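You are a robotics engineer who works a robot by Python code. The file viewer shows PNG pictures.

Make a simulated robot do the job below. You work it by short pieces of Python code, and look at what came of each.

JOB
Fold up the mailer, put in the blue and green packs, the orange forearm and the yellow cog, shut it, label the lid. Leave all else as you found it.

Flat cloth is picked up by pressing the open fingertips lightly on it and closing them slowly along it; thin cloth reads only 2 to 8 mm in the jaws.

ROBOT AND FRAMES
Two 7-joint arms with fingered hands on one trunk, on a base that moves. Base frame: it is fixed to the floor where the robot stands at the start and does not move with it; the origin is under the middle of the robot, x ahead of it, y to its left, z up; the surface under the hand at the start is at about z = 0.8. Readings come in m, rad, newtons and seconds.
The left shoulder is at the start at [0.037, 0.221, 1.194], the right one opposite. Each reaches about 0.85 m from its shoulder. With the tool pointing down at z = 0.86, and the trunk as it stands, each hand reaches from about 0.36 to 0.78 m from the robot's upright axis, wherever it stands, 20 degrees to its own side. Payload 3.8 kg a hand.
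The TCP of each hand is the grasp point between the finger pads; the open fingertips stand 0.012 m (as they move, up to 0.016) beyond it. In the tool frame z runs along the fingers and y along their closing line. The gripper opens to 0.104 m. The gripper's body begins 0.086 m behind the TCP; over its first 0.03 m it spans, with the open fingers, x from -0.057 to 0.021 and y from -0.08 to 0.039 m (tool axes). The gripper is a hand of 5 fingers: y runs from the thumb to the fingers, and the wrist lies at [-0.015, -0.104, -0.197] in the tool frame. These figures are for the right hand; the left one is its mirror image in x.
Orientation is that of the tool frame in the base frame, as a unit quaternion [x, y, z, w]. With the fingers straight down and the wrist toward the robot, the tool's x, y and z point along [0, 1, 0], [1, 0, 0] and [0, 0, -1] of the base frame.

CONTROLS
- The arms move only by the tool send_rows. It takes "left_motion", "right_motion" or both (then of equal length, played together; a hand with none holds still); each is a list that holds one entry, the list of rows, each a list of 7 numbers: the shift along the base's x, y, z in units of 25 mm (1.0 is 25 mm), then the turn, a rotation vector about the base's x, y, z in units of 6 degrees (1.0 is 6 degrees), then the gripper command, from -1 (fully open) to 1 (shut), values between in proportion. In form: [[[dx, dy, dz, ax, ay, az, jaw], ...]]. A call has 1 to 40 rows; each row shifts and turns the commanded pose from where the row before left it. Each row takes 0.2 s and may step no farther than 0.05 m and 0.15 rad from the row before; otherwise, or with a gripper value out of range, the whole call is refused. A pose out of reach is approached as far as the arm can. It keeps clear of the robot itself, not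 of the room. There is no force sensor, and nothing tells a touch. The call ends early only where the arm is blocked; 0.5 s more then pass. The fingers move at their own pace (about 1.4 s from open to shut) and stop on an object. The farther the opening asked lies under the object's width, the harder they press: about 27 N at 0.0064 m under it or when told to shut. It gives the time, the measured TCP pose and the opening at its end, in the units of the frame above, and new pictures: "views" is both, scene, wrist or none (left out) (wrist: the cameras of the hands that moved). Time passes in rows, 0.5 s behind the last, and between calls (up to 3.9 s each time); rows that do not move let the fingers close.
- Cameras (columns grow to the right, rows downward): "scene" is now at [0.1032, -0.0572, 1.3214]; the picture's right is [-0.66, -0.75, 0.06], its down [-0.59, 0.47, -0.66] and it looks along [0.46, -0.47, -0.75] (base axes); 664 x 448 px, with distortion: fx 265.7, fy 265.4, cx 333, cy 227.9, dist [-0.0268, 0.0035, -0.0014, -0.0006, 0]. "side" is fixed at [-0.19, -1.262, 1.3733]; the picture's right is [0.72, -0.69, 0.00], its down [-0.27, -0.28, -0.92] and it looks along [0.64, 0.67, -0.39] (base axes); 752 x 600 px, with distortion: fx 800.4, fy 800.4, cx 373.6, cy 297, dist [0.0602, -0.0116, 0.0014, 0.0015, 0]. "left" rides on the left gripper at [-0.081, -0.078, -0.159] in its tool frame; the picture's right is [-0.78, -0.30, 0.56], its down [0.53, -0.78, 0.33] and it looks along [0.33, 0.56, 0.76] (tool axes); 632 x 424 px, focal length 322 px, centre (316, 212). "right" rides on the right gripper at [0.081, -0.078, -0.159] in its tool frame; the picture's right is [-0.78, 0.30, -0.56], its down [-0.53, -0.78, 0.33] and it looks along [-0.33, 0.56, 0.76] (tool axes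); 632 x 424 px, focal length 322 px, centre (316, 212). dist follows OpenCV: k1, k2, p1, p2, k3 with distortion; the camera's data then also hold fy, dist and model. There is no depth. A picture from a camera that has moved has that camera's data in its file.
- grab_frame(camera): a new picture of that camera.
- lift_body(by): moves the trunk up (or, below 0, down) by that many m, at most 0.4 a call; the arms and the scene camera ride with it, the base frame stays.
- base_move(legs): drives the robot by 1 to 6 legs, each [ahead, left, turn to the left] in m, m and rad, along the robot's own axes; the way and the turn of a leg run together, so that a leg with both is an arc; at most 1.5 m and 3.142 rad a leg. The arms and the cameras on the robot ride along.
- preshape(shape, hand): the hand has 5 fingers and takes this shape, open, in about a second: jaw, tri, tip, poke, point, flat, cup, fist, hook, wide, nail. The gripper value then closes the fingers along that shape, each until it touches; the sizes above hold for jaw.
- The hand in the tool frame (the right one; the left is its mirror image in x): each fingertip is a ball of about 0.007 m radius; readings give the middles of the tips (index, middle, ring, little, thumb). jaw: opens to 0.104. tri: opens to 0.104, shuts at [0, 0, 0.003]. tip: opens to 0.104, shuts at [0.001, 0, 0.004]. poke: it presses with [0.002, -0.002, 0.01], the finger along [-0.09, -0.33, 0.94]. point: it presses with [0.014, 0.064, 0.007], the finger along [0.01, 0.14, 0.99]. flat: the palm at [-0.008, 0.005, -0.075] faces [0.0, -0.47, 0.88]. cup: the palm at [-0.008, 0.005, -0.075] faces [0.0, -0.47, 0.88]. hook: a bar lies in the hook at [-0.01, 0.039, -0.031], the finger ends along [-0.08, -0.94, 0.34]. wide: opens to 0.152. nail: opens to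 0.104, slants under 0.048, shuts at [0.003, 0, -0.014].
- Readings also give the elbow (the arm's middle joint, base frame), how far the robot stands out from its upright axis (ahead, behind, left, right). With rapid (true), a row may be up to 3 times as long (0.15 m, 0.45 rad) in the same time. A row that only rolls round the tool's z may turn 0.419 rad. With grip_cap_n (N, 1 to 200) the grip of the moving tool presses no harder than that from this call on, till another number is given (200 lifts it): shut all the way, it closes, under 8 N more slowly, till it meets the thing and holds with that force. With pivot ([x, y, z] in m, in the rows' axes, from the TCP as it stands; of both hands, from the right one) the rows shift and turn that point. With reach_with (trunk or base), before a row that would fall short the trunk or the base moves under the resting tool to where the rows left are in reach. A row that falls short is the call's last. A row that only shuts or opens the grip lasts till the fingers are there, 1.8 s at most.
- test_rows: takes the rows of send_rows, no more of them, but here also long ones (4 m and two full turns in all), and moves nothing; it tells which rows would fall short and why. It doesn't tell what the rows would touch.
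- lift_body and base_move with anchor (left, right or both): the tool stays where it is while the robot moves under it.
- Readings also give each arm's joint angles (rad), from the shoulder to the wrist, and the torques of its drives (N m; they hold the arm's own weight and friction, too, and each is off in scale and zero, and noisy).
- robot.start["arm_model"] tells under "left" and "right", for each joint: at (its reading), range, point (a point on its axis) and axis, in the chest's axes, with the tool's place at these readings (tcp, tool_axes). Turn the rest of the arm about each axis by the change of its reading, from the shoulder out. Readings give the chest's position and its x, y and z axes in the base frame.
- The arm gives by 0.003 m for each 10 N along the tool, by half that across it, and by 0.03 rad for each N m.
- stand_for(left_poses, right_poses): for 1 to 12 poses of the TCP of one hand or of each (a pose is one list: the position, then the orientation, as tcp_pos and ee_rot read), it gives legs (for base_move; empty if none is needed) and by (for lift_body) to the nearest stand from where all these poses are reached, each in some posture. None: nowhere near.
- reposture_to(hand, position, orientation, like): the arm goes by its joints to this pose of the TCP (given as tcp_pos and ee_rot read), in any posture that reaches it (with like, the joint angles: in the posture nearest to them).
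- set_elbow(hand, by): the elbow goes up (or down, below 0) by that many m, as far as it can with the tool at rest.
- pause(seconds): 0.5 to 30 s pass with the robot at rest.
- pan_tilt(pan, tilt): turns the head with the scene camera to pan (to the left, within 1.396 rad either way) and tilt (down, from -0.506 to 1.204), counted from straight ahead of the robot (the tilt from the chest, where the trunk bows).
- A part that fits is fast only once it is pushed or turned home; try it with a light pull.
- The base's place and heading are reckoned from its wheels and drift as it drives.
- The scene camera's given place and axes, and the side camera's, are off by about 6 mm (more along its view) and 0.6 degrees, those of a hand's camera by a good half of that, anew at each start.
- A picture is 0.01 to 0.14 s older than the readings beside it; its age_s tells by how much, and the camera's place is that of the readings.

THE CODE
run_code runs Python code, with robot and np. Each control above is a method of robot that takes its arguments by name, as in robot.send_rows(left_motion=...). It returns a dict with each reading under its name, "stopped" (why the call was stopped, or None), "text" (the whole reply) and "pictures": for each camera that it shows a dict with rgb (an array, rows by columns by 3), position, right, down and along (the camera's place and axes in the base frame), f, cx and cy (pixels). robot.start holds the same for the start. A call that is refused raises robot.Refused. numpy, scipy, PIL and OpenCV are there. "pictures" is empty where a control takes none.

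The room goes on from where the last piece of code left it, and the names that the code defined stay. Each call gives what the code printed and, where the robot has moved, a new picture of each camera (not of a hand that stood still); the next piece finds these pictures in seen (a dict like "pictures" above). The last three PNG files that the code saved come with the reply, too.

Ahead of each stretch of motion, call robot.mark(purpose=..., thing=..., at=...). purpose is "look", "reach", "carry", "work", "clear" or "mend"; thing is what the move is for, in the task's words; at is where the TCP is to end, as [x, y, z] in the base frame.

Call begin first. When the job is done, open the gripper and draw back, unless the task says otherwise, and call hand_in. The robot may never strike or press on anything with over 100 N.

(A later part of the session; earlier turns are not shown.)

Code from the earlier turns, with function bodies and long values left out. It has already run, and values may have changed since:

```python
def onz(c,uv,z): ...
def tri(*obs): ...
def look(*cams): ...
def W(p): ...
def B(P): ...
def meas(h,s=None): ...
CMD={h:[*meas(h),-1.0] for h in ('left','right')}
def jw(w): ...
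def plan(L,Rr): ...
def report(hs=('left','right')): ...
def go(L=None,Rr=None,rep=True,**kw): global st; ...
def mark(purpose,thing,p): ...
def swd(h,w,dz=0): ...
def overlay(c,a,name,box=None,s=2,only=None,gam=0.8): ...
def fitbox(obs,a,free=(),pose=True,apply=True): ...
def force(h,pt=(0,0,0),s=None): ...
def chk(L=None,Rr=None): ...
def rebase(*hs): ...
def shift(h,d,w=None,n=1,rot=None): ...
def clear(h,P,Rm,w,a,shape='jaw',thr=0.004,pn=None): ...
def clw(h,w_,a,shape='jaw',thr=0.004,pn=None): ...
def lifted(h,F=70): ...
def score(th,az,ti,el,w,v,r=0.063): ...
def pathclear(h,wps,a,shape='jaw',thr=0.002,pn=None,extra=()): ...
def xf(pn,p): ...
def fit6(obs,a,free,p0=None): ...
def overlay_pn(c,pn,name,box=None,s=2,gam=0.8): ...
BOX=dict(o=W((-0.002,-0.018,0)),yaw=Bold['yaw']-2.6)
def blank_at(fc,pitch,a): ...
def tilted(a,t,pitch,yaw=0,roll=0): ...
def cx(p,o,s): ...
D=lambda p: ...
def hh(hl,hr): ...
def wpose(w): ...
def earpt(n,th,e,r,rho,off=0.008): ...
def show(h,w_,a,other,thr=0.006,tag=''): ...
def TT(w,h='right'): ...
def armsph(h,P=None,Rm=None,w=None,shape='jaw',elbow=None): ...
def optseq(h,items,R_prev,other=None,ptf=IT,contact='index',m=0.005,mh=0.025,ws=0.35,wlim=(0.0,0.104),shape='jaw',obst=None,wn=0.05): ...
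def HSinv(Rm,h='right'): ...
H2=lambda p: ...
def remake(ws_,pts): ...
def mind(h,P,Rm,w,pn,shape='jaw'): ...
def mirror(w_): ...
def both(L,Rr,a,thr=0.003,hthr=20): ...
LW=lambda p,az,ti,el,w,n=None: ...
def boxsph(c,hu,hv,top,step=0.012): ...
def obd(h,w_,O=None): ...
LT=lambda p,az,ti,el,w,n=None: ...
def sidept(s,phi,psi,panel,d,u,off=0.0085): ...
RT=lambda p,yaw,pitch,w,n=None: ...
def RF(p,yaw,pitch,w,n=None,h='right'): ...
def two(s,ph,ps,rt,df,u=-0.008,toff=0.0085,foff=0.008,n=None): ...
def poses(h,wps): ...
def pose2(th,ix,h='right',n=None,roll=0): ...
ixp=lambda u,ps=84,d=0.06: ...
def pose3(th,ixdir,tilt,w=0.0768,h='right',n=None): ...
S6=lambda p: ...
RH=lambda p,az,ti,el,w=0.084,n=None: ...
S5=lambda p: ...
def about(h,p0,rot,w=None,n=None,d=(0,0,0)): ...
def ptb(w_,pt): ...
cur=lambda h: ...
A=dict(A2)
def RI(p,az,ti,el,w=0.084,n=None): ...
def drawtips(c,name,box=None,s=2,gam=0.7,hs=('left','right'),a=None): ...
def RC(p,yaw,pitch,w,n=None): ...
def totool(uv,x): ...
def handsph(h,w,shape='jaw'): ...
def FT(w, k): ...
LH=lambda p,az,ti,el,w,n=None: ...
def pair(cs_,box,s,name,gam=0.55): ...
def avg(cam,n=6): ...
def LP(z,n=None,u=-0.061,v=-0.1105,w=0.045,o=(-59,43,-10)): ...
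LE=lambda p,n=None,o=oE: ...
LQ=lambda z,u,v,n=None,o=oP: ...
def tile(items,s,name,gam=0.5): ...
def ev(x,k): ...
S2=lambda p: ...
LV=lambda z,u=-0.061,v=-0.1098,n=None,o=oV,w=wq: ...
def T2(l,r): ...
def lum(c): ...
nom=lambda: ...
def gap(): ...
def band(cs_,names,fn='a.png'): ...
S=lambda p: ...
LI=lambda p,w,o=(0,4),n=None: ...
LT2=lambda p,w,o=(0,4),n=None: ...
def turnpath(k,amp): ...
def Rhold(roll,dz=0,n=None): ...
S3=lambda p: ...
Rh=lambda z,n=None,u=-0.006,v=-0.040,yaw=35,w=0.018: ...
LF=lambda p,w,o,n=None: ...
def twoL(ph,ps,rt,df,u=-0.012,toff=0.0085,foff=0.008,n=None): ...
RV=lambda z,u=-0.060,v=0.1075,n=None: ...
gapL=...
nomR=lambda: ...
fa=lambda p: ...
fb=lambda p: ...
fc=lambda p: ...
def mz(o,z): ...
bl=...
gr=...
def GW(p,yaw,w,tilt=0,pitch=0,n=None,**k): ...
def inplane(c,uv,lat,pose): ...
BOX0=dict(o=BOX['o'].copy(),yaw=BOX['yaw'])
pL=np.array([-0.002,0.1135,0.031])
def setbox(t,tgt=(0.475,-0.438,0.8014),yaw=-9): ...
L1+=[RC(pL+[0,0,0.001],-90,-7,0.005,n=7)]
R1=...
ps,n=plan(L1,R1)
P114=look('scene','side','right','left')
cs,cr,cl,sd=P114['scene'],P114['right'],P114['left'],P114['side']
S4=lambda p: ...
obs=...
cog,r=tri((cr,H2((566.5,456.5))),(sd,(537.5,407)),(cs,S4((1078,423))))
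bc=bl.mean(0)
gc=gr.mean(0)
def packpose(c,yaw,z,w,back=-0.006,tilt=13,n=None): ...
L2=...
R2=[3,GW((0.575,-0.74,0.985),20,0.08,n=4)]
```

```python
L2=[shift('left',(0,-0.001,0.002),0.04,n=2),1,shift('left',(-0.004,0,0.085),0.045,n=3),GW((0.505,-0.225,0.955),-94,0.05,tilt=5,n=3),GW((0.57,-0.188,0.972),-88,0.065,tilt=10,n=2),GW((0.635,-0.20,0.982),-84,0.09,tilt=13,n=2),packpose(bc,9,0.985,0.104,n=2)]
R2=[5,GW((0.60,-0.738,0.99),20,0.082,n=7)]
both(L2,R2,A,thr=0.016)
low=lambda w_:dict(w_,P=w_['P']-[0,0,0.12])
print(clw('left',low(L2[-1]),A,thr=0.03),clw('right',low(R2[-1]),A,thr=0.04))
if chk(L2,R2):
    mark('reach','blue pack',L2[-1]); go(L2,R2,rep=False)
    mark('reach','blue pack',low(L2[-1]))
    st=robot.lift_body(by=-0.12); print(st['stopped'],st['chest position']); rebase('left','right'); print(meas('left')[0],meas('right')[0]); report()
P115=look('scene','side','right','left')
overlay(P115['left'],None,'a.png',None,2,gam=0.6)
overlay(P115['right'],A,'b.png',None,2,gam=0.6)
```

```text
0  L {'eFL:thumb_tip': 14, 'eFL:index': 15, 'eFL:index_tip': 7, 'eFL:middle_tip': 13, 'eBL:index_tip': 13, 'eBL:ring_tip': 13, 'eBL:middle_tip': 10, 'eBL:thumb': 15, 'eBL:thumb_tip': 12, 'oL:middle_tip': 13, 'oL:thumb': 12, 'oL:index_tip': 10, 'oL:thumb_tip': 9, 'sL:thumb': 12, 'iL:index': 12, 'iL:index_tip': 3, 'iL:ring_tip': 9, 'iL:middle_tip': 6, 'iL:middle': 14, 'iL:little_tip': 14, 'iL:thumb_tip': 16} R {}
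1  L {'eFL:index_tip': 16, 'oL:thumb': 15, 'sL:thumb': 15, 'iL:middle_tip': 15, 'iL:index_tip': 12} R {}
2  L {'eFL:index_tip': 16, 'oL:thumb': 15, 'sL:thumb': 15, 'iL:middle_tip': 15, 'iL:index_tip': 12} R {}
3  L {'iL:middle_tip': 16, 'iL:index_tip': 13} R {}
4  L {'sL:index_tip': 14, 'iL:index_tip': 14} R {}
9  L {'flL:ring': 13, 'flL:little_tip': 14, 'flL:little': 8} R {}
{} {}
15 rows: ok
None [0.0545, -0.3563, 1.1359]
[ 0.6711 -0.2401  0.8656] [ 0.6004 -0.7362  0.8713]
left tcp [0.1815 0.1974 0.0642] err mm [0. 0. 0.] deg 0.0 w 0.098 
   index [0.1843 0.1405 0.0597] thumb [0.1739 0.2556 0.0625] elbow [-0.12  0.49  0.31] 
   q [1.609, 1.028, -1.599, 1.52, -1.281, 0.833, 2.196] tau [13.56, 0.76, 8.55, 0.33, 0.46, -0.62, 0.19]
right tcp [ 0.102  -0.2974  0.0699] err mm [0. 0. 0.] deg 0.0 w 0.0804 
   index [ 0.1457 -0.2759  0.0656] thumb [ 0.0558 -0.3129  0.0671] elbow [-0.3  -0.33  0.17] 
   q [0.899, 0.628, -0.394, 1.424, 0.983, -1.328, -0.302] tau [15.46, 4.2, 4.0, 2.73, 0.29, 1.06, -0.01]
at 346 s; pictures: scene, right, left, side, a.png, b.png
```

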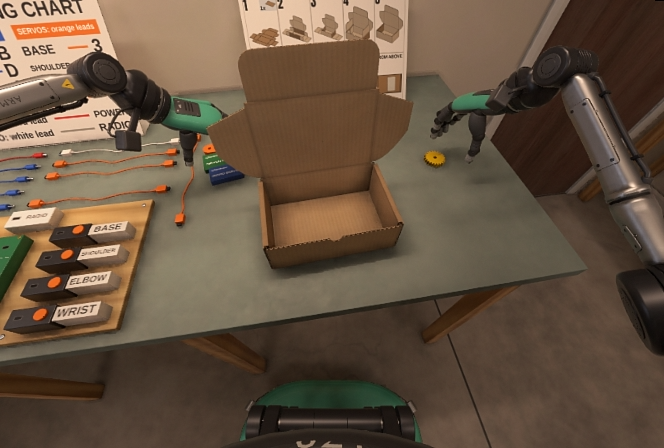

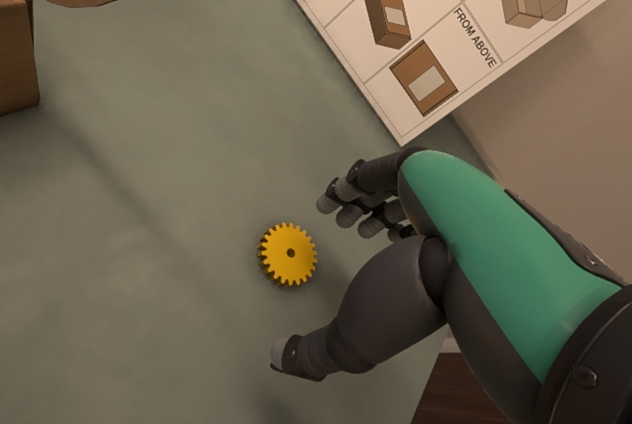

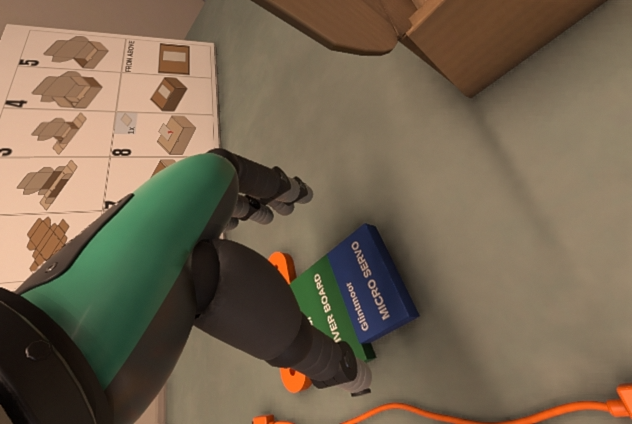

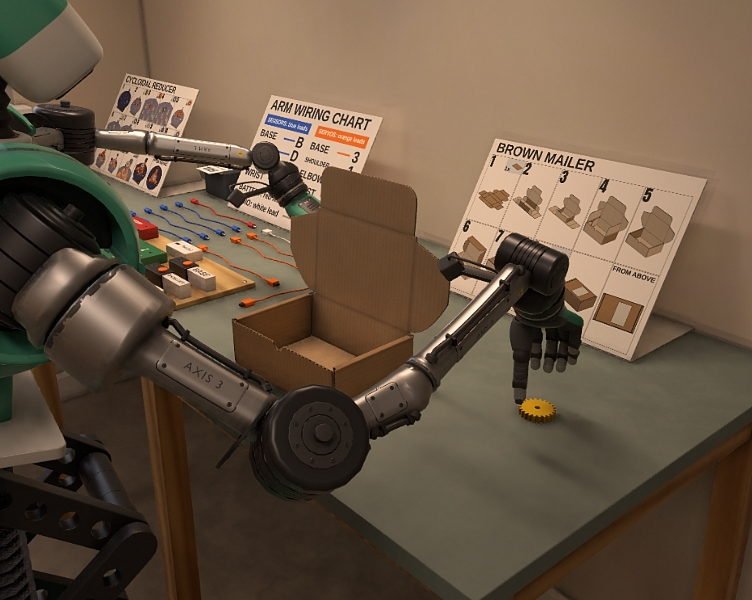

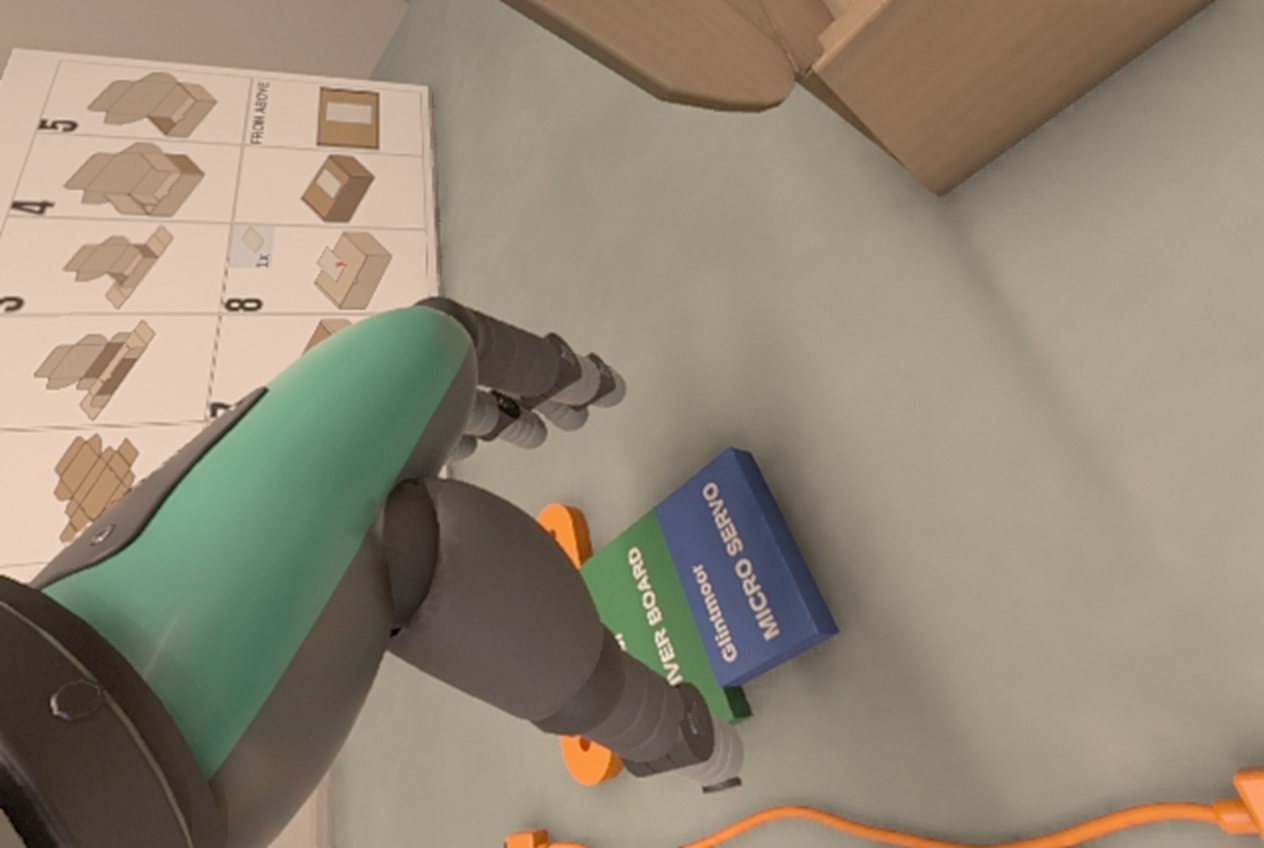

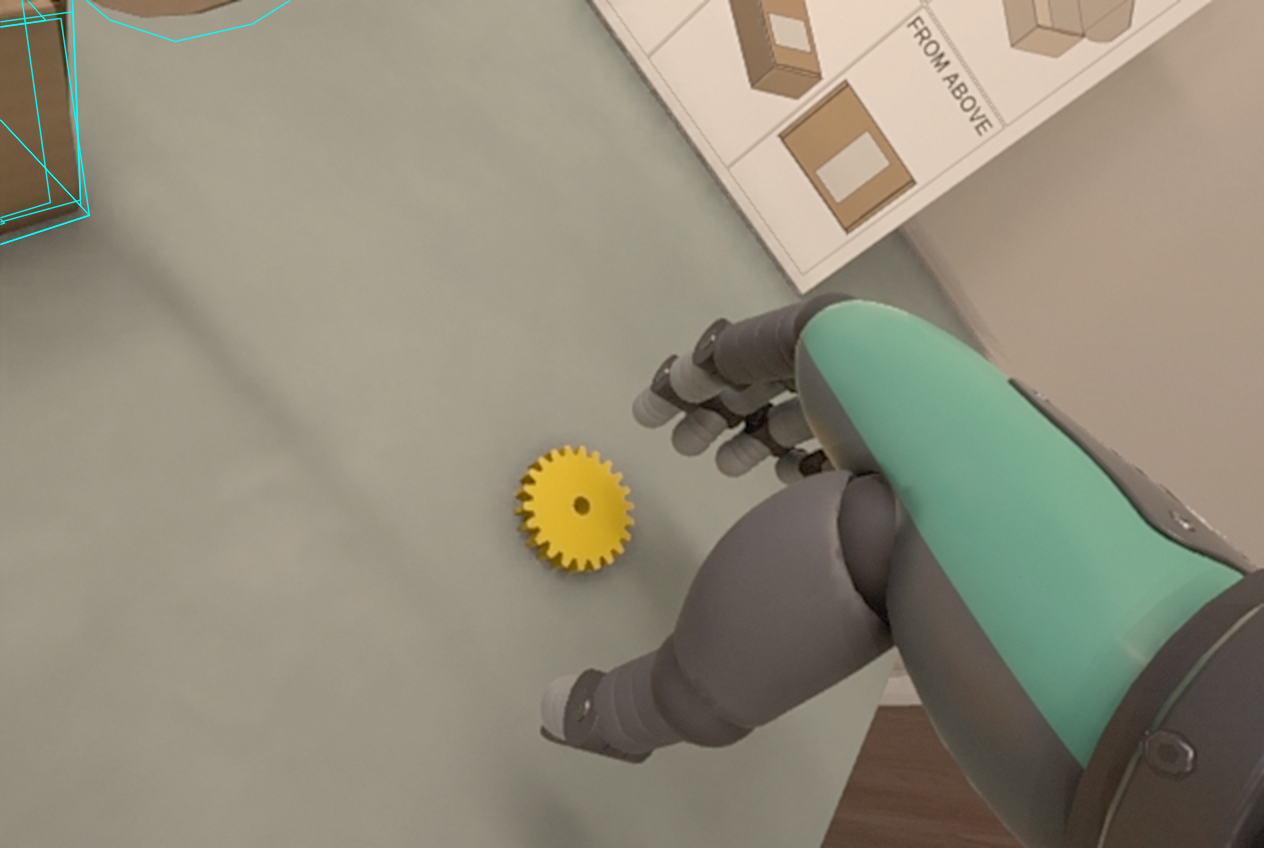

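```python
import inspect, linecache
print(A)
Q0={n:avg(n,4) for n in ('scene','left','right','side')}
overlay(Q0['scene'],A,'a.png',s=2)
overlay(Q0['left'],A,'b.png',s=2)
overlay(Q0['right'],A,'c.png',s=2)
```

```text
{'F': np.float64(87.98121412167883), 'B': np.float64(86.33479609663348), 'eFR': 90, 'eFL': 90, 'eBR': 90, 'eBL': 90, 'oR': 90, 'iR': 180, 'lid': np.float64(-0.8944058070001238), 'oL': 90, 'iL': 180}
at 351 s; pictures: a.png, b.png, c.png
```

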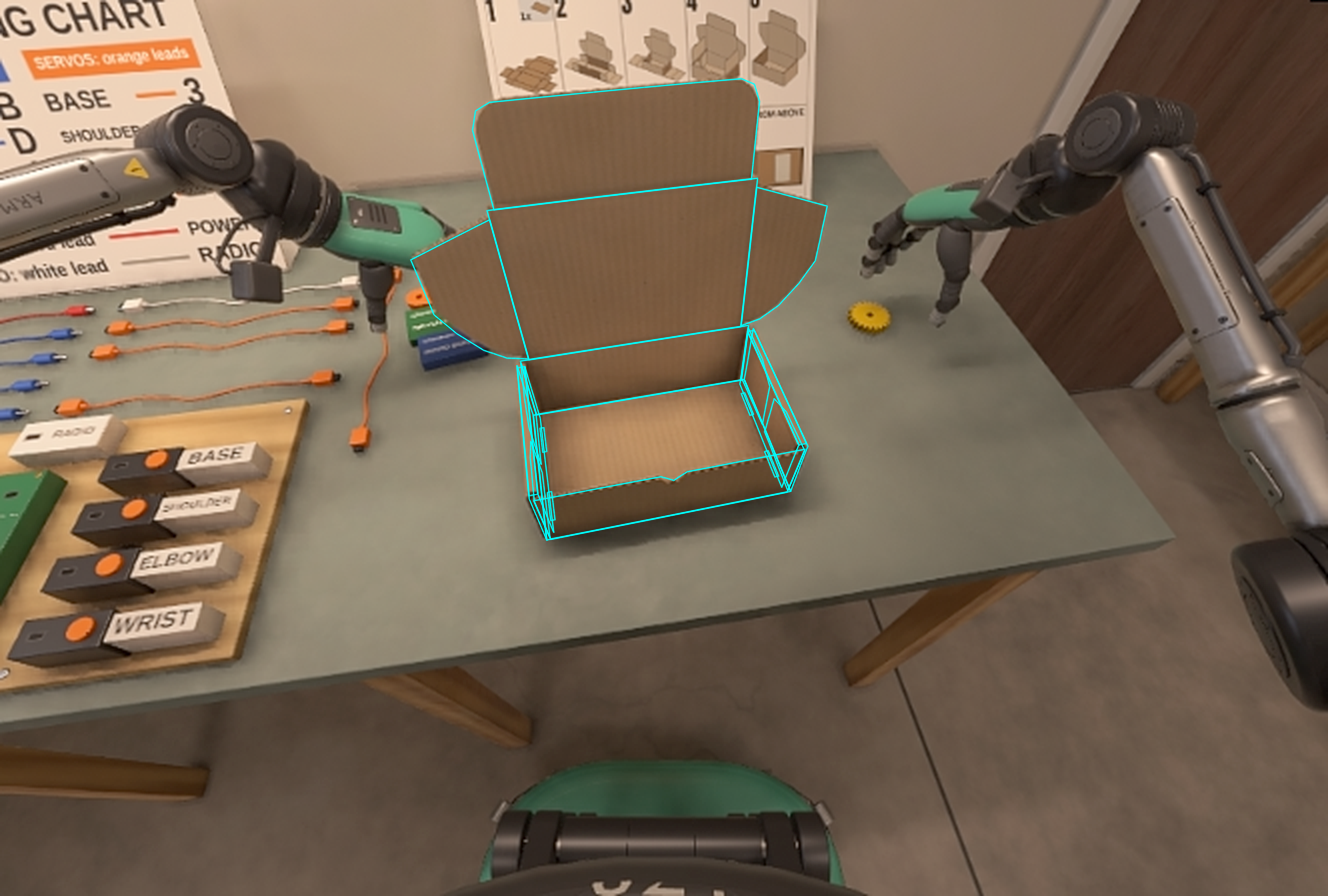

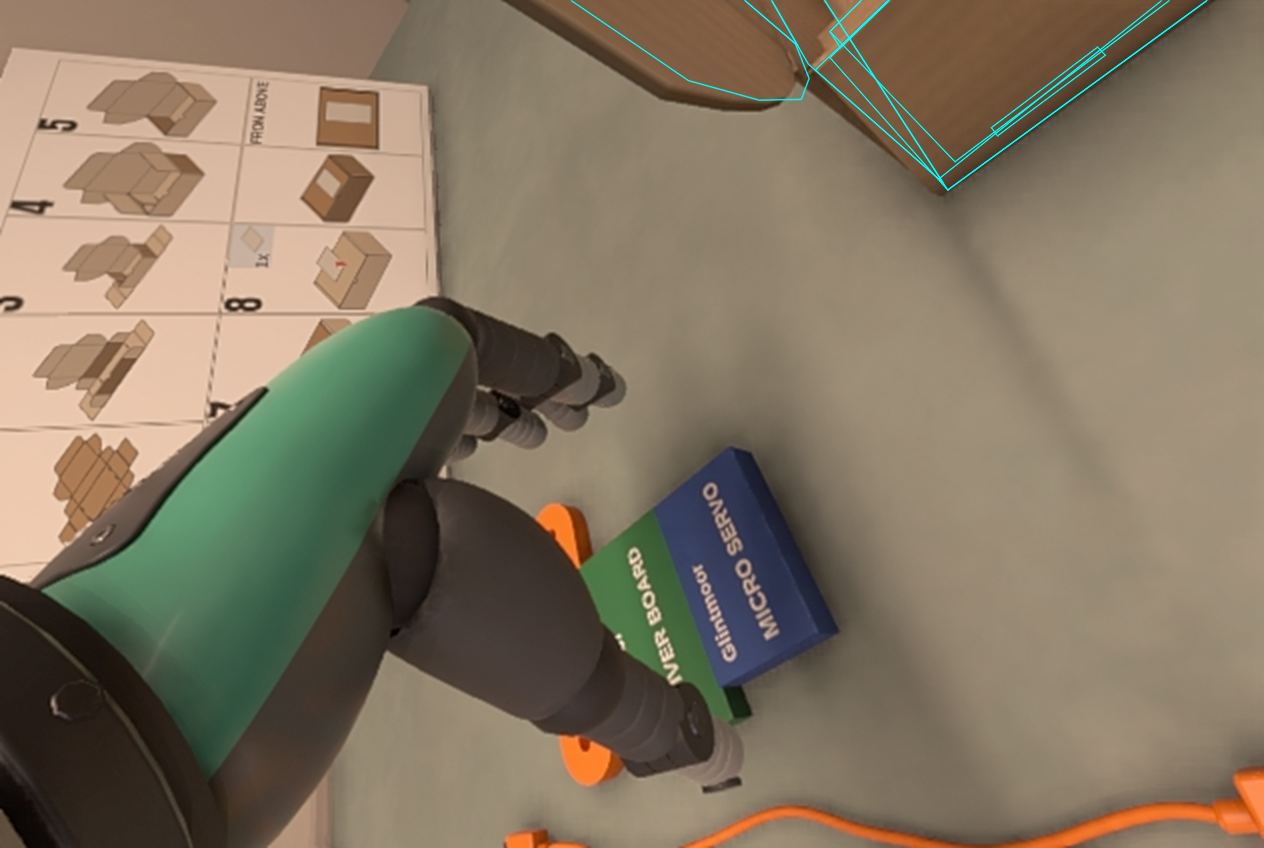

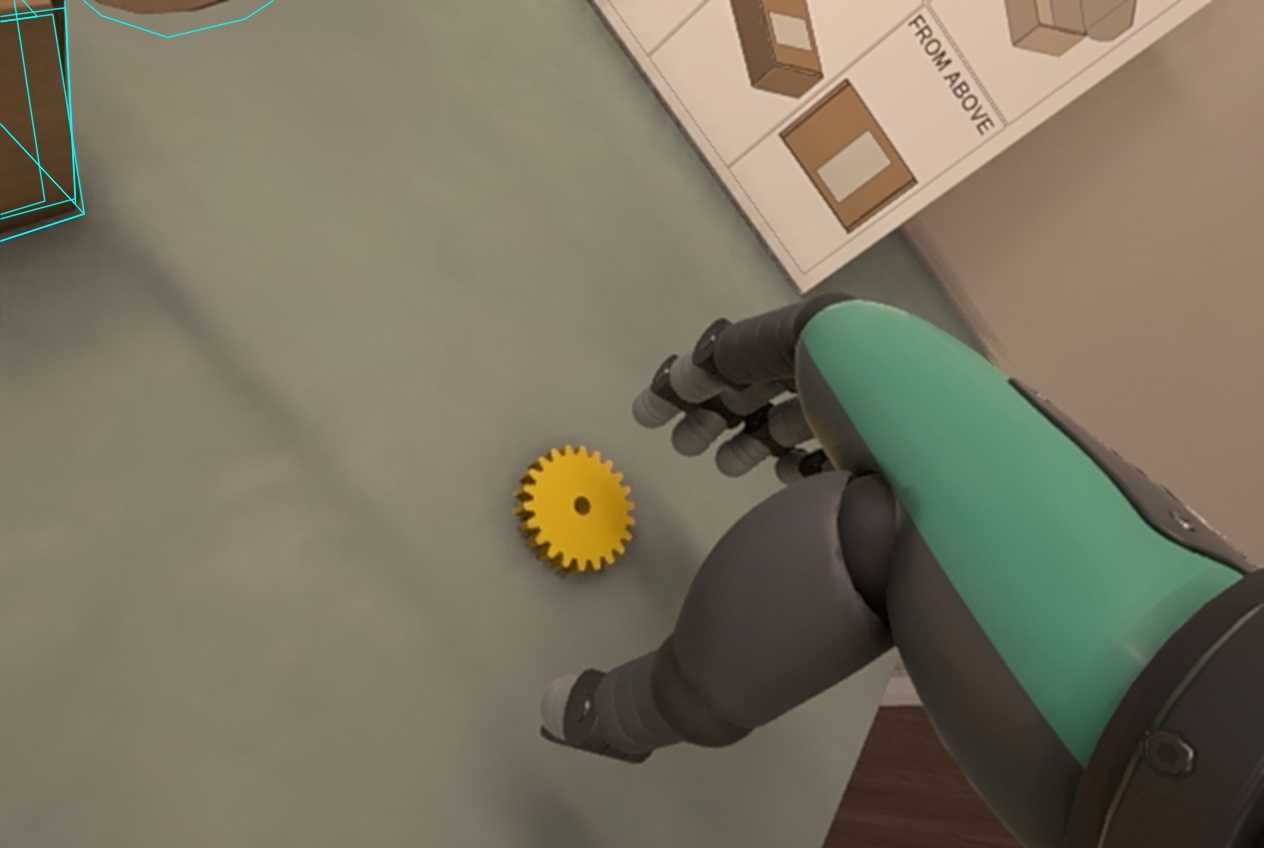

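```python
cl=Q0['left']; cr=Q0['right']
bp=np.array([onz(cl,cx(p,(0,0),2),0.8159) for p in [(731,447),(818,634),(722,688),(655,510)]])
print(bp.round(4), bp.mean(0), [np.linalg.norm(bp[i]-bp[(i+1)%4]).round(4) for i in range(4)], [np.degrees(np.arctan2(*(bp[(i+1)%4]-bp[i])[[1,0]])).round(1) for i in range(4)])
print('bottom', [onz(cl,cx(p,(0,0),2),0.8014).round(4) for p in [(750,452),(838,631)]])
cs=Q0['scene']
print('cog',onz(cr,cx((581.5,505.5),(0,0),2),0.8134), onz(cs,cx((869,315),(0,0),2),0.8134), tri((cr,cx((581.5,505.5),(0,0),2)),(cs,cx((869,315),(0,0),2))))
print([onz(cr,cx(p,(0,0),2),0.8134).round(4) for p in [(636,512),(527,500),(570,445),(592,568)]])
tile([(cs,(190,130,260,200))],10,'a.png',gam=0.8)
tile([(cl,(250,200,450,410))],5,'b.png',gam=0.8)
print(bc,gc); print(st['text'])
```

```text
[[ 0.6636 -0.2754  0.8159]
 [ 0.6535 -0.2054  0.8159]
 [ 0.695  -0.1987  0.8159]
 [ 0.7061 -0.2684  0.8159]] [ 0.6796 -0.237   0.8159] [np.float64(0.0707), np.float64(0.042), np.float64(0.0705), np.float64(0.043)] [np.float64(98.2), np.float64(9.1), np.float64(-81.0), np.float64(-170.7)]
bottom [array([ 0.6653, -0.2768,  0.8014]), array([ 0.6546, -0.2063,  0.8014])]
cog [ 0.6309 -0.7286  0.8134] [ 0.6292 -0.7289  0.8134] (array([ 0.6304, -0.729 ,  0.813 ]), [0.9, 0.3])
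[array([ 0.6486, -0.7468,  0.8134]), array([ 0.6146, -0.7125,  0.8134]), array([ 0.6448, -0.7084,  0.8134]), array([ 0.6167, -0.7481,  0.8134])]
[ 0.6771 -0.2394  0.8159] [ 0.7228 -0.2283  0.814 ]
time: 345.5
left_tcp_pos: [0.6711, -0.2401, 0.8656]
left_ee_rot: [0.99, 0.076, 0.115, -0.012]
left_grip_width: 0.098
left_shape: jaw
left_fingertips: [[-0.0058, 0.0568, 0.0029], [0.011, 0.0592, 0.004], [0.0283, 0.0601, 0.001], [0.043, 0.057, -0.0194], [-0.0001, -0.0587, 0.0021]]
left_joint angles: [1.609, 1.028, -1.599, 1.52, -1.281, 0.833, 2.196]
left_joint torques: [13.56, 0.76, 8.55, 0.33, 0.46, -0.62, 0.19]
left_elbow: [0.3603, 0.0463, 1.1079]
right_tcp_pos: [0.6004, -0.7362, 0.8713]
right_ee_rot: [0.573, 0.819, -0.001, -0.001]
right_grip_width: 0.0804
right_shape: jaw
right_fingertips: [[0.006, 0.0483, 0.0042], [-0.0108, 0.0476, 0.0043], [-0.0279, 0.0482, 0.0005], [-0.0426, 0.0483, -0.0137], [0.0004, -0.0487, 0.0029]]
right_joint angles: [0.899, 0.628, -0.394, 1.424, 0.983, -1.328, -0.302]
right_joint torques: [15.46, 4.2, 4.0, 2.73, 0.29, 1.06, -0.01]
right_elbow: [0.1955, -0.7786, 0.9693]
trunk travel left (down, up): [-0.209, 0.247]
robot x, y, heading: [0.0373, -0.3527, -0.206]
stands out: [0.705, 0.371, 0.521, 0.457]
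chest position: [0.0545, -0.3563, 1.1359]
chest axes: [[0.9662, -0.2027, -0.1591], [0.2053, 0.9787, 0.0], [0.1557, -0.0327, 0.9873]]
head pan, tilt: [0.0, 0.799]
at 351 s; pictures: a.png, b.png
```

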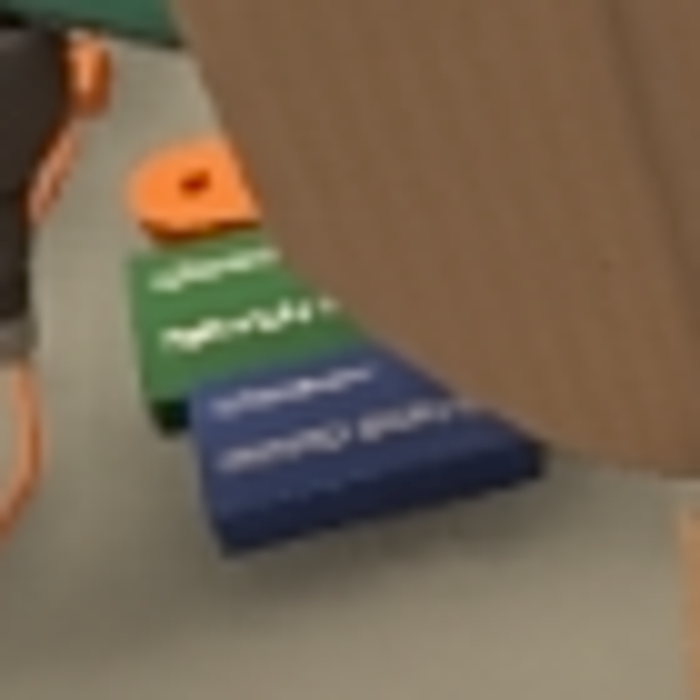

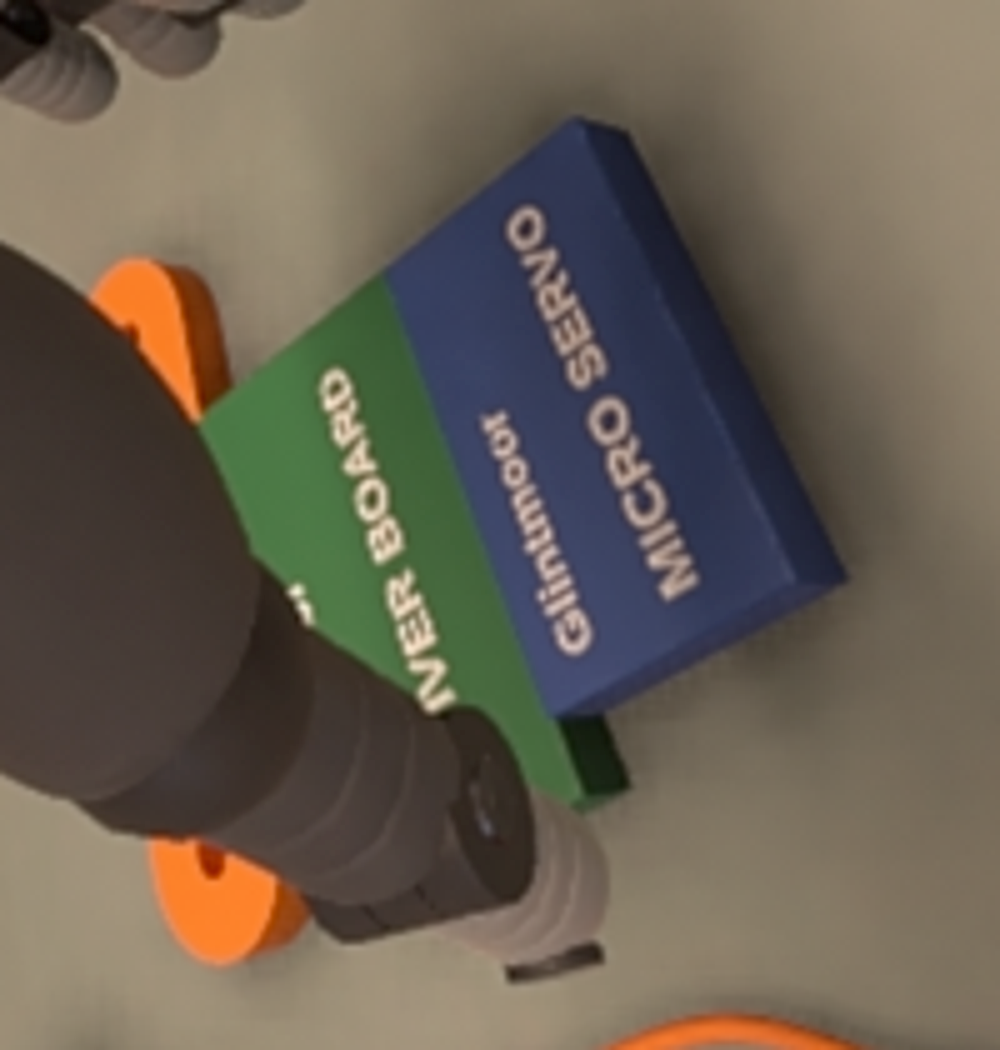

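```python
bc=np.array([0.679,-0.2378,0.8159])
g=packpose(bc,9,0.8142,0.094,back=-0.007); g['v']=0.02
g2=packpose(bc,9,0.8142,0.061,back=-0.007,n=1)
print(swd('left',g)); both([g,g2],None,A)
if chk([g,g2]):
    mark('reach','blue pack',g)
    go([g,1,g2],None,grip_cap_n=12)
    print(force('left'), st['left_fingertips'])
```

```text
0.503
2  L {'table:index_tip': 1} R {}
3  L {'table:index_tip': 1, 'table:thumb_tip': 3} R {}
4 rows: ok
left tcp [0.1833 0.2004 0.0112] err mm [ 0.7  1.8 -1.6] deg 0.2 w 0.067 
   index [0.1833 0.1595 0.0055] thumb [0.178  0.2407 0.0083] elbow [-0.12  0.48  0.29] 
   q [1.504, 0.998, -1.604, 1.457, -1.255, 0.745, 2.11] tau [12.62, 3.09, 7.59, 0.65, 0.14, -0.3, 0.21]
(array([ 0.4, -2.2,  0.8]), array([-0.99,  0.3 ,  0.72,  0.02, -0.01, -0.03,  0.06])) [[-0.0068, 0.0405, 0.0044], [0.0111, 0.0407, 0.0043], [0.0279, 0.0378, 0.0017], [0.0411, 0.0367, -0.0116], [-0.0003, -0.0407, 0.0028]]
at 356 s; pictures: scene, left, side
```

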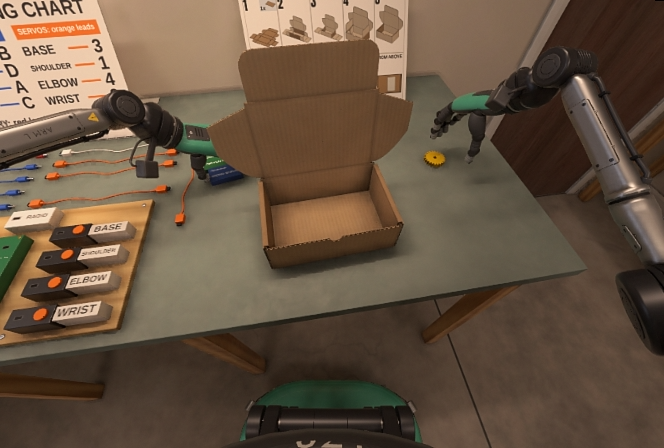

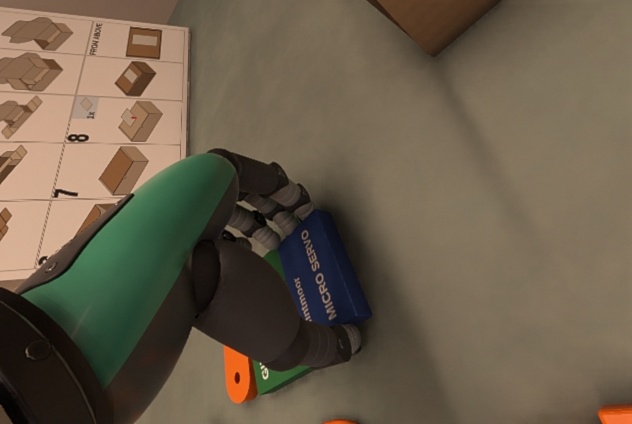

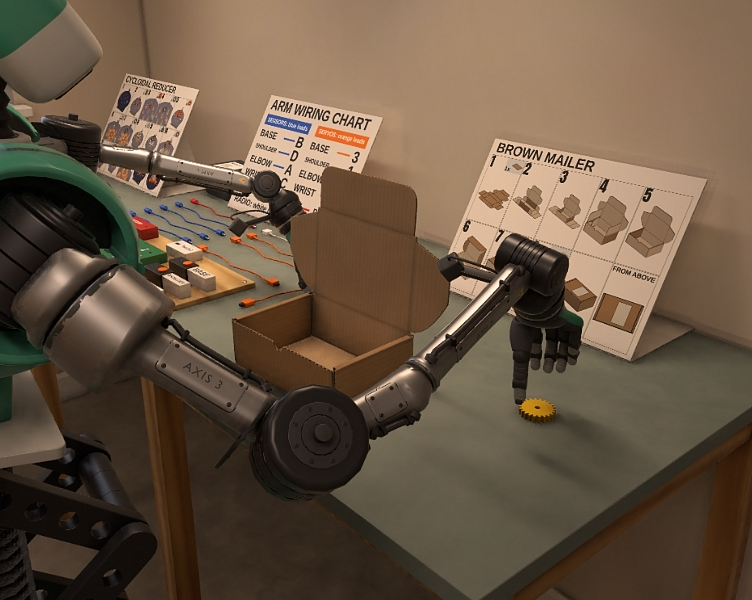

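```python
def PB(u,v,z,yaw=0,w=None,tilt=13,n=None,**k):
    """left pack pose, TCP in the box frame"""
    return GW(W([u,v,z]),yaw+BOX['yaw']-90,w,tilt=tilt,n=n,**k)
def wfix(L,w): 
    return [dict(x,j=jw(w)) if isinstance(x,dict) else x for x in L]
Lc=[PB(0.178,0.205,0.04,7,n=2),PB(0.15,0.24,0.075,6,n=2),PB(0.10,0.265,0.10,4,n=2),PB(0.04,0.262,0.118,2,n=2),PB(-0.005,0.215,0.125,0,n=2),PB(-0.015,0.13,0.125,0,n=2),PB(-0.008,0.05,0.122,n=2),PB(0.005,-0.015,0.10,n=2),PB(0.014,-0.028,0.055,n=2),PB(0.016,-0.028,0.028,n=2),PB(0.016,-0.028,0.0162,n=1)]
both(wfix(Lc,0.067),None,A,thr=0.015); print([swd('left',x) for x in Lc]); chk(Lc)
```

```text
0  L {'table:index_tip': 15} R {}
19  L {'B:little_tip': 13} R {}
20  L {'table:thumb_tip': 6, 'table:index': 13, 'table:index_tip': 5, 'table:middle_tip': 7, 'B:little_tip': 13} R {}
[0.493, 0.464, 0.419, 0.362, 0.315, 0.311, 0.343, 0.387, 0.408, 0.415, 0.419]
21 rows: ok
at 356 s; pictures: scene, side
```

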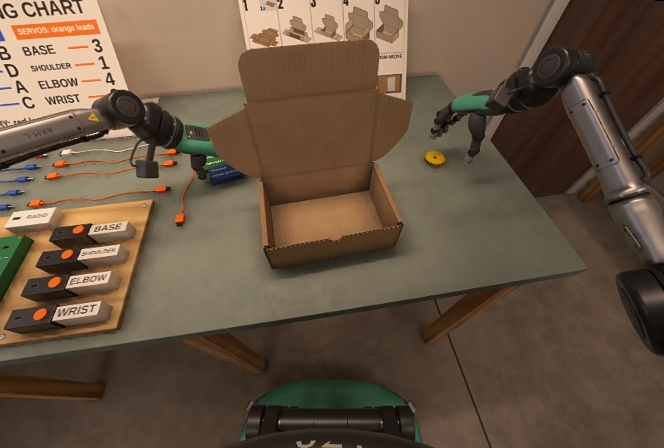

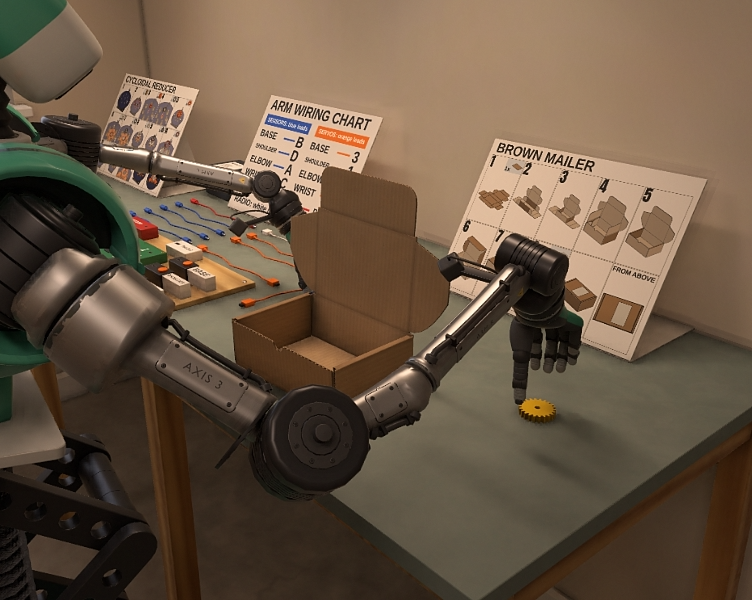

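```python
mark('carry','blue pack',Lc[-1])
go(Lc[:2],None)
Q1=look('left','scene')
drawtips(Q1['left'],'a.png',s=2,hs=('left',))
```

```text
left tcp [0.1503 0.2409 0.0738] err mm [ 0.3  0.9 -1.2] deg 0.4 w 0.0667 
   index [0.1493 0.2005 0.068 ] thumb [0.1463 0.2814 0.071 ] elbow [-0.16  0.52  0.31] 
   q [1.585, 1.197, -1.555, 1.651, -1.234, 0.88, 2.119] tau [12.68, 1.33, 8.7, 0.46, 0.5, -0.51, 0.26]
at 357 s; pictures: scene, left, side, a.png
```

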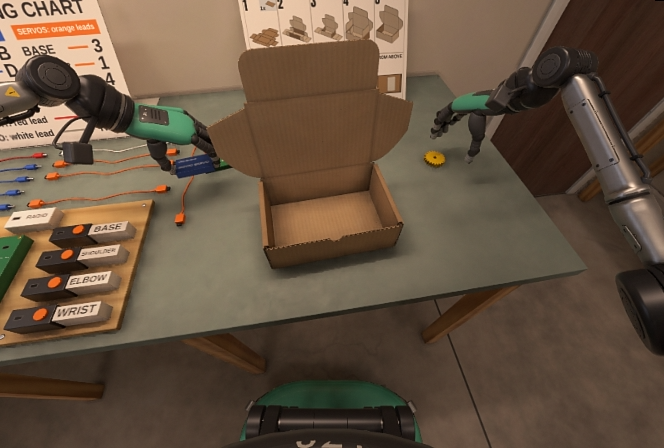

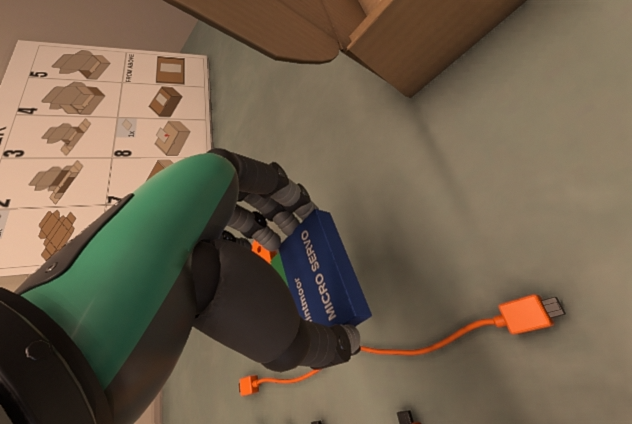

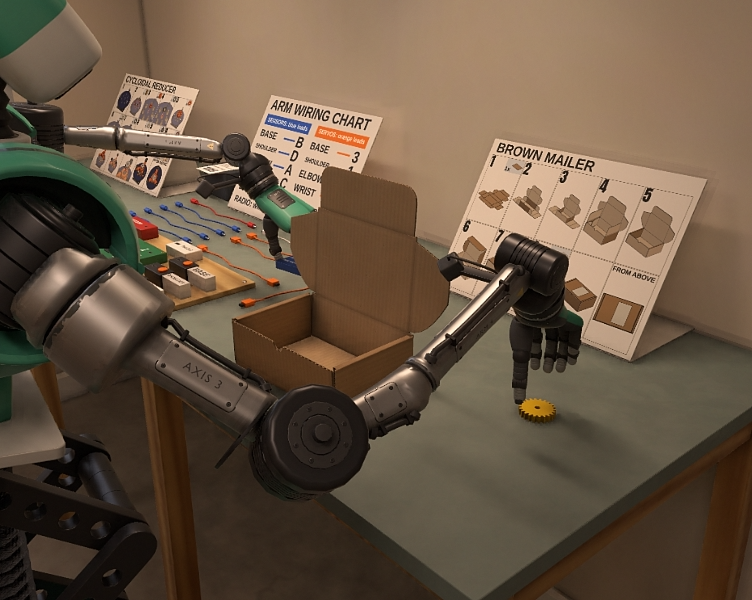

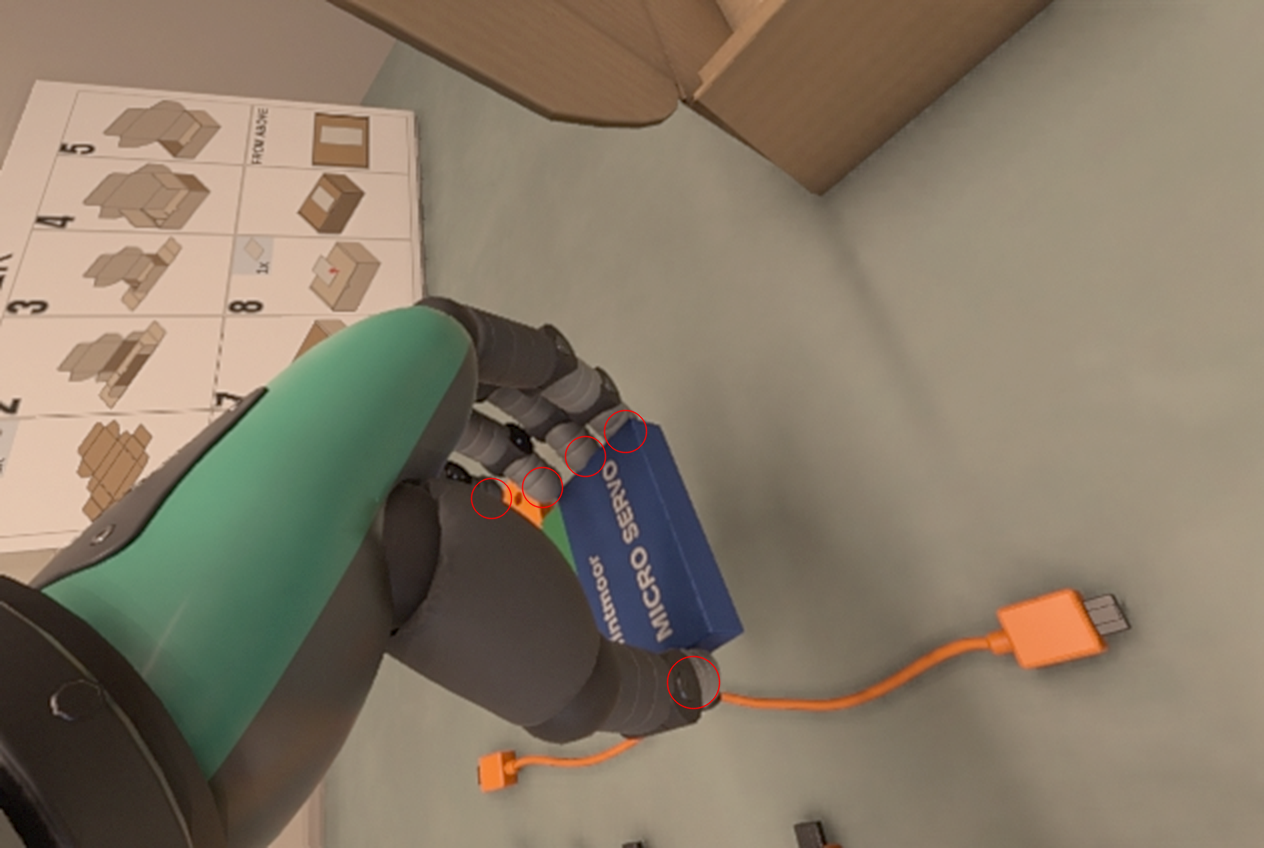

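```python
go(Lc[2:],None)
print(force('left'))
Q2=look('left','scene')
overlay(Q2['scene'],A,'a.png',box=(190,90,430,290),s=5)
```

```text
left tcp [ 0.0164 -0.0281  0.0162] err mm [ 0.4 -0.1  0. ] deg 0.2 w 0.0659 
   index [ 0.0111 -0.0681  0.0105] thumb [0.0157 0.0125 0.0124] elbow [-0.09  0.4   0.23] 
   q [1.319, 0.651, -1.447, 1.862, -2.035, 0.864, 2.96] tau [12.41, 1.2, 6.97, 2.97, 0.0, -0.28, 0.26]
(array([ 0.8, -2. ,  1.3]), array([-0.69,  0.1 ,  0.36,  0.28, -0.1 ,  0.02,  0.08]))
at 361 s; pictures: scene, left, side, a.png
```

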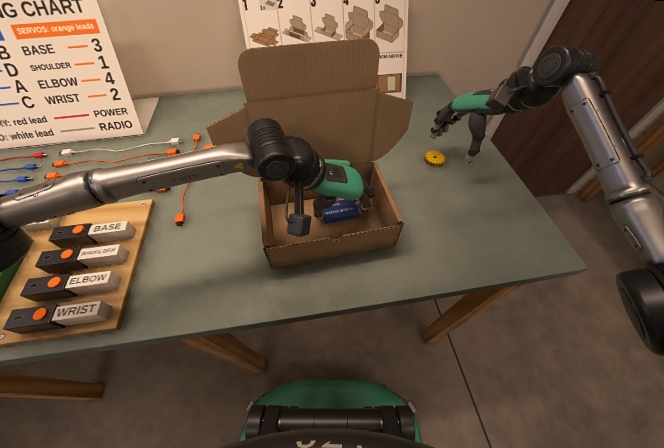

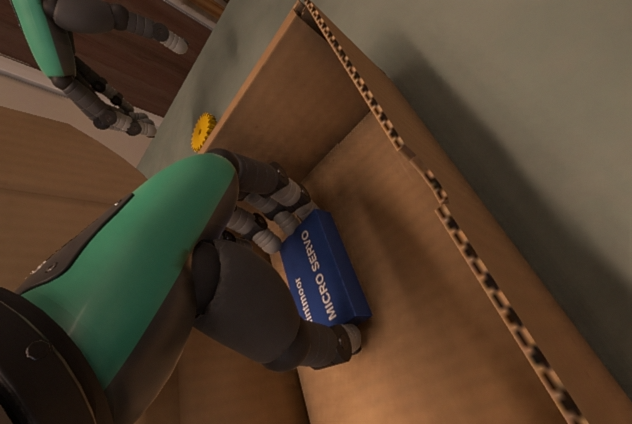

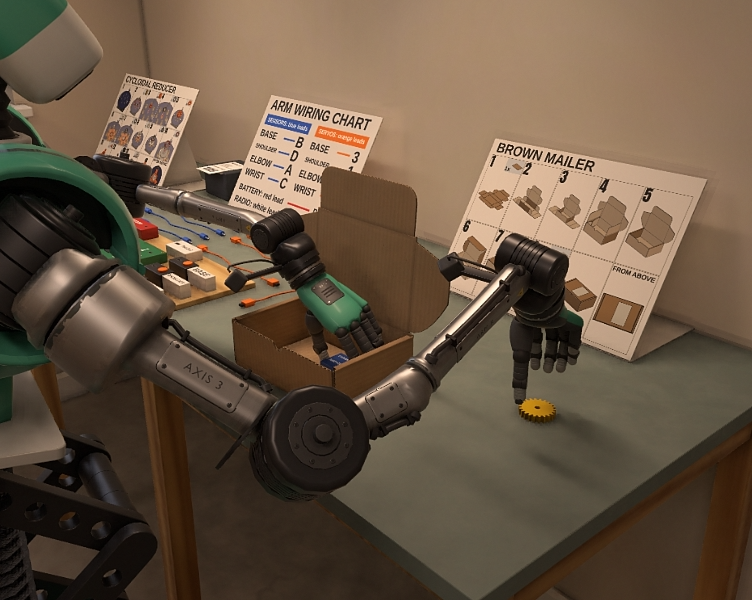

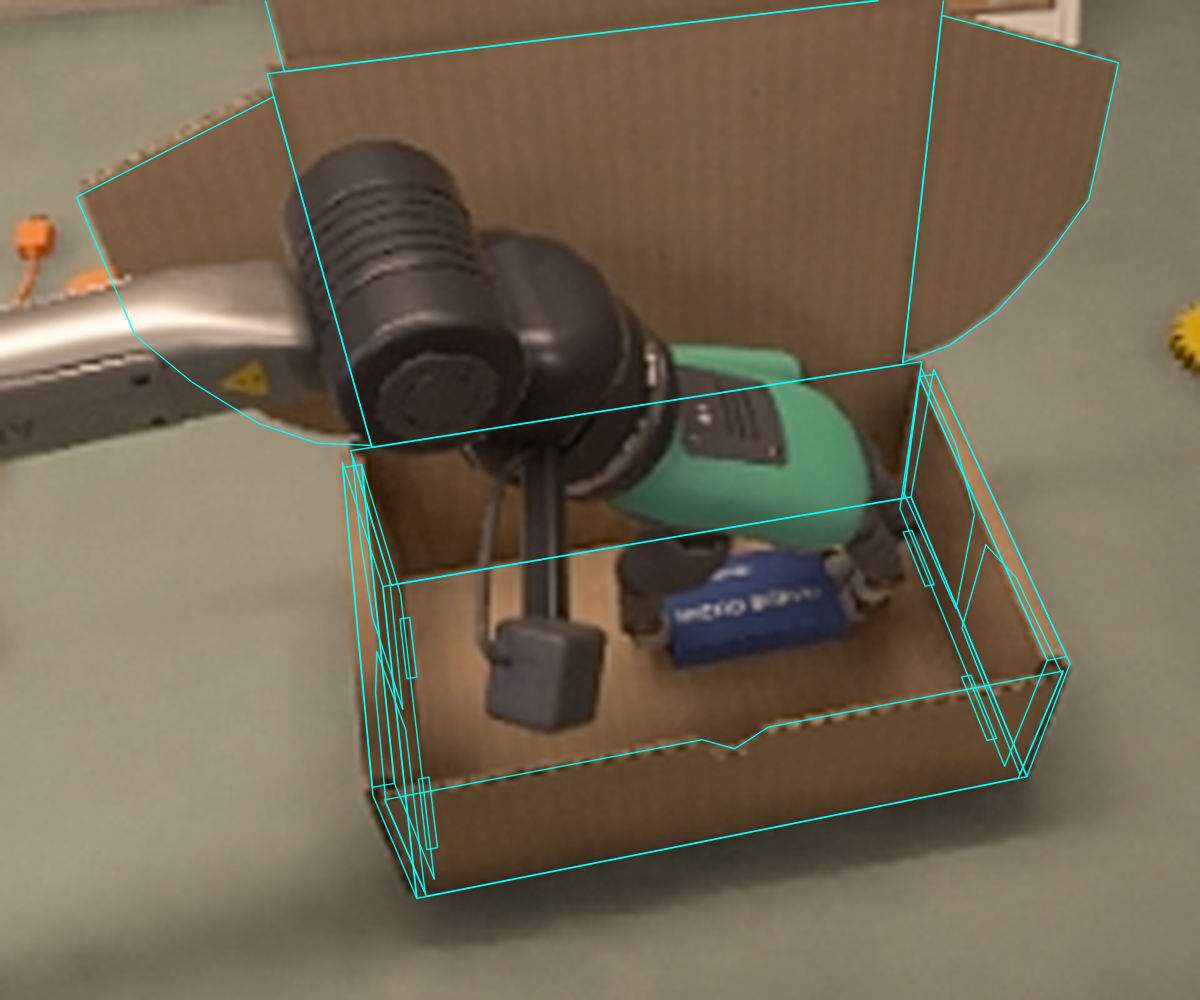

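```python
print([j['range'] for j in robot.start['arm_model']['left']['joints']] if 'joints' in robot.start['arm_model']['left'] else robot.start['arm_model']['left'].keys())
gc=np.array([0.7255,-0.2265,0.814])
hv=packpose(gc,8,0.862,0.104,back=-0.007,n=2)
L1=[PB(0.016,-0.028,0.015,n=1),PB(0.016,-0.028,0.015,w=0.088,n=1),PB(0.014,-0.026,0.05,n=2),PB(0.005,-0.012,0.10,n=2)]
L2=[PB(-0.01,0.06,0.122,n=2),PB(-0.018,0.15,0.122,n=2),PB(-0.005,0.235,0.12,w=0.095,n=2),PB(0.05,0.28,0.112,2,w=0.104,n=2),PB(0.125,0.28,0.095,4,n=2),PB(0.19,0.245,0.078,6,n=2),hv]
both(wfix(L1,0.088)+L2,None,A,thr=0.015); print([swd('left',x) for x in L1+L2]); chk(L1+L2)
```

```text
dict_keys(['at', 'range', 'point', 'axis', 'slides', 'tcp', 'tool_axes'])
0  L {'table:index': 13, 'table:index_tip': 4, 'table:ring_tip': 14, 'table:middle_tip': 6, 'table:thumb_tip': 5, 'B:little_tip': 13, 'sR:little': 13, 'iR:middle': 13, 'iR:index': 13, 'iR:little': 13, 'iR:ring': 13} R {}
1  L {'table:index': 13, 'table:index_tip': 4, 'table:ring_tip': 14, 'table:middle_tip': 6, 'table:thumb_tip': 5, 'B:little_tip': 13, 'sR:little': 13, 'iR:middle': 13, 'iR:index': 13, 'iR:little': 13, 'iR:ring': 13} R {}
2  L {'B:little_tip': 15, 'sR:middle': 15, 'sR:ring': 14, 'iR:middle': 14, 'iR:index': 14, 'iR:ring': 14} R {}
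[0.419, 0.419, 0.408, 0.386, 0.337, 0.305, 0.317, 0.376, 0.446, 0.504, 0.541]
20 rows: ok
at 361 s; pictures: scene, side
```

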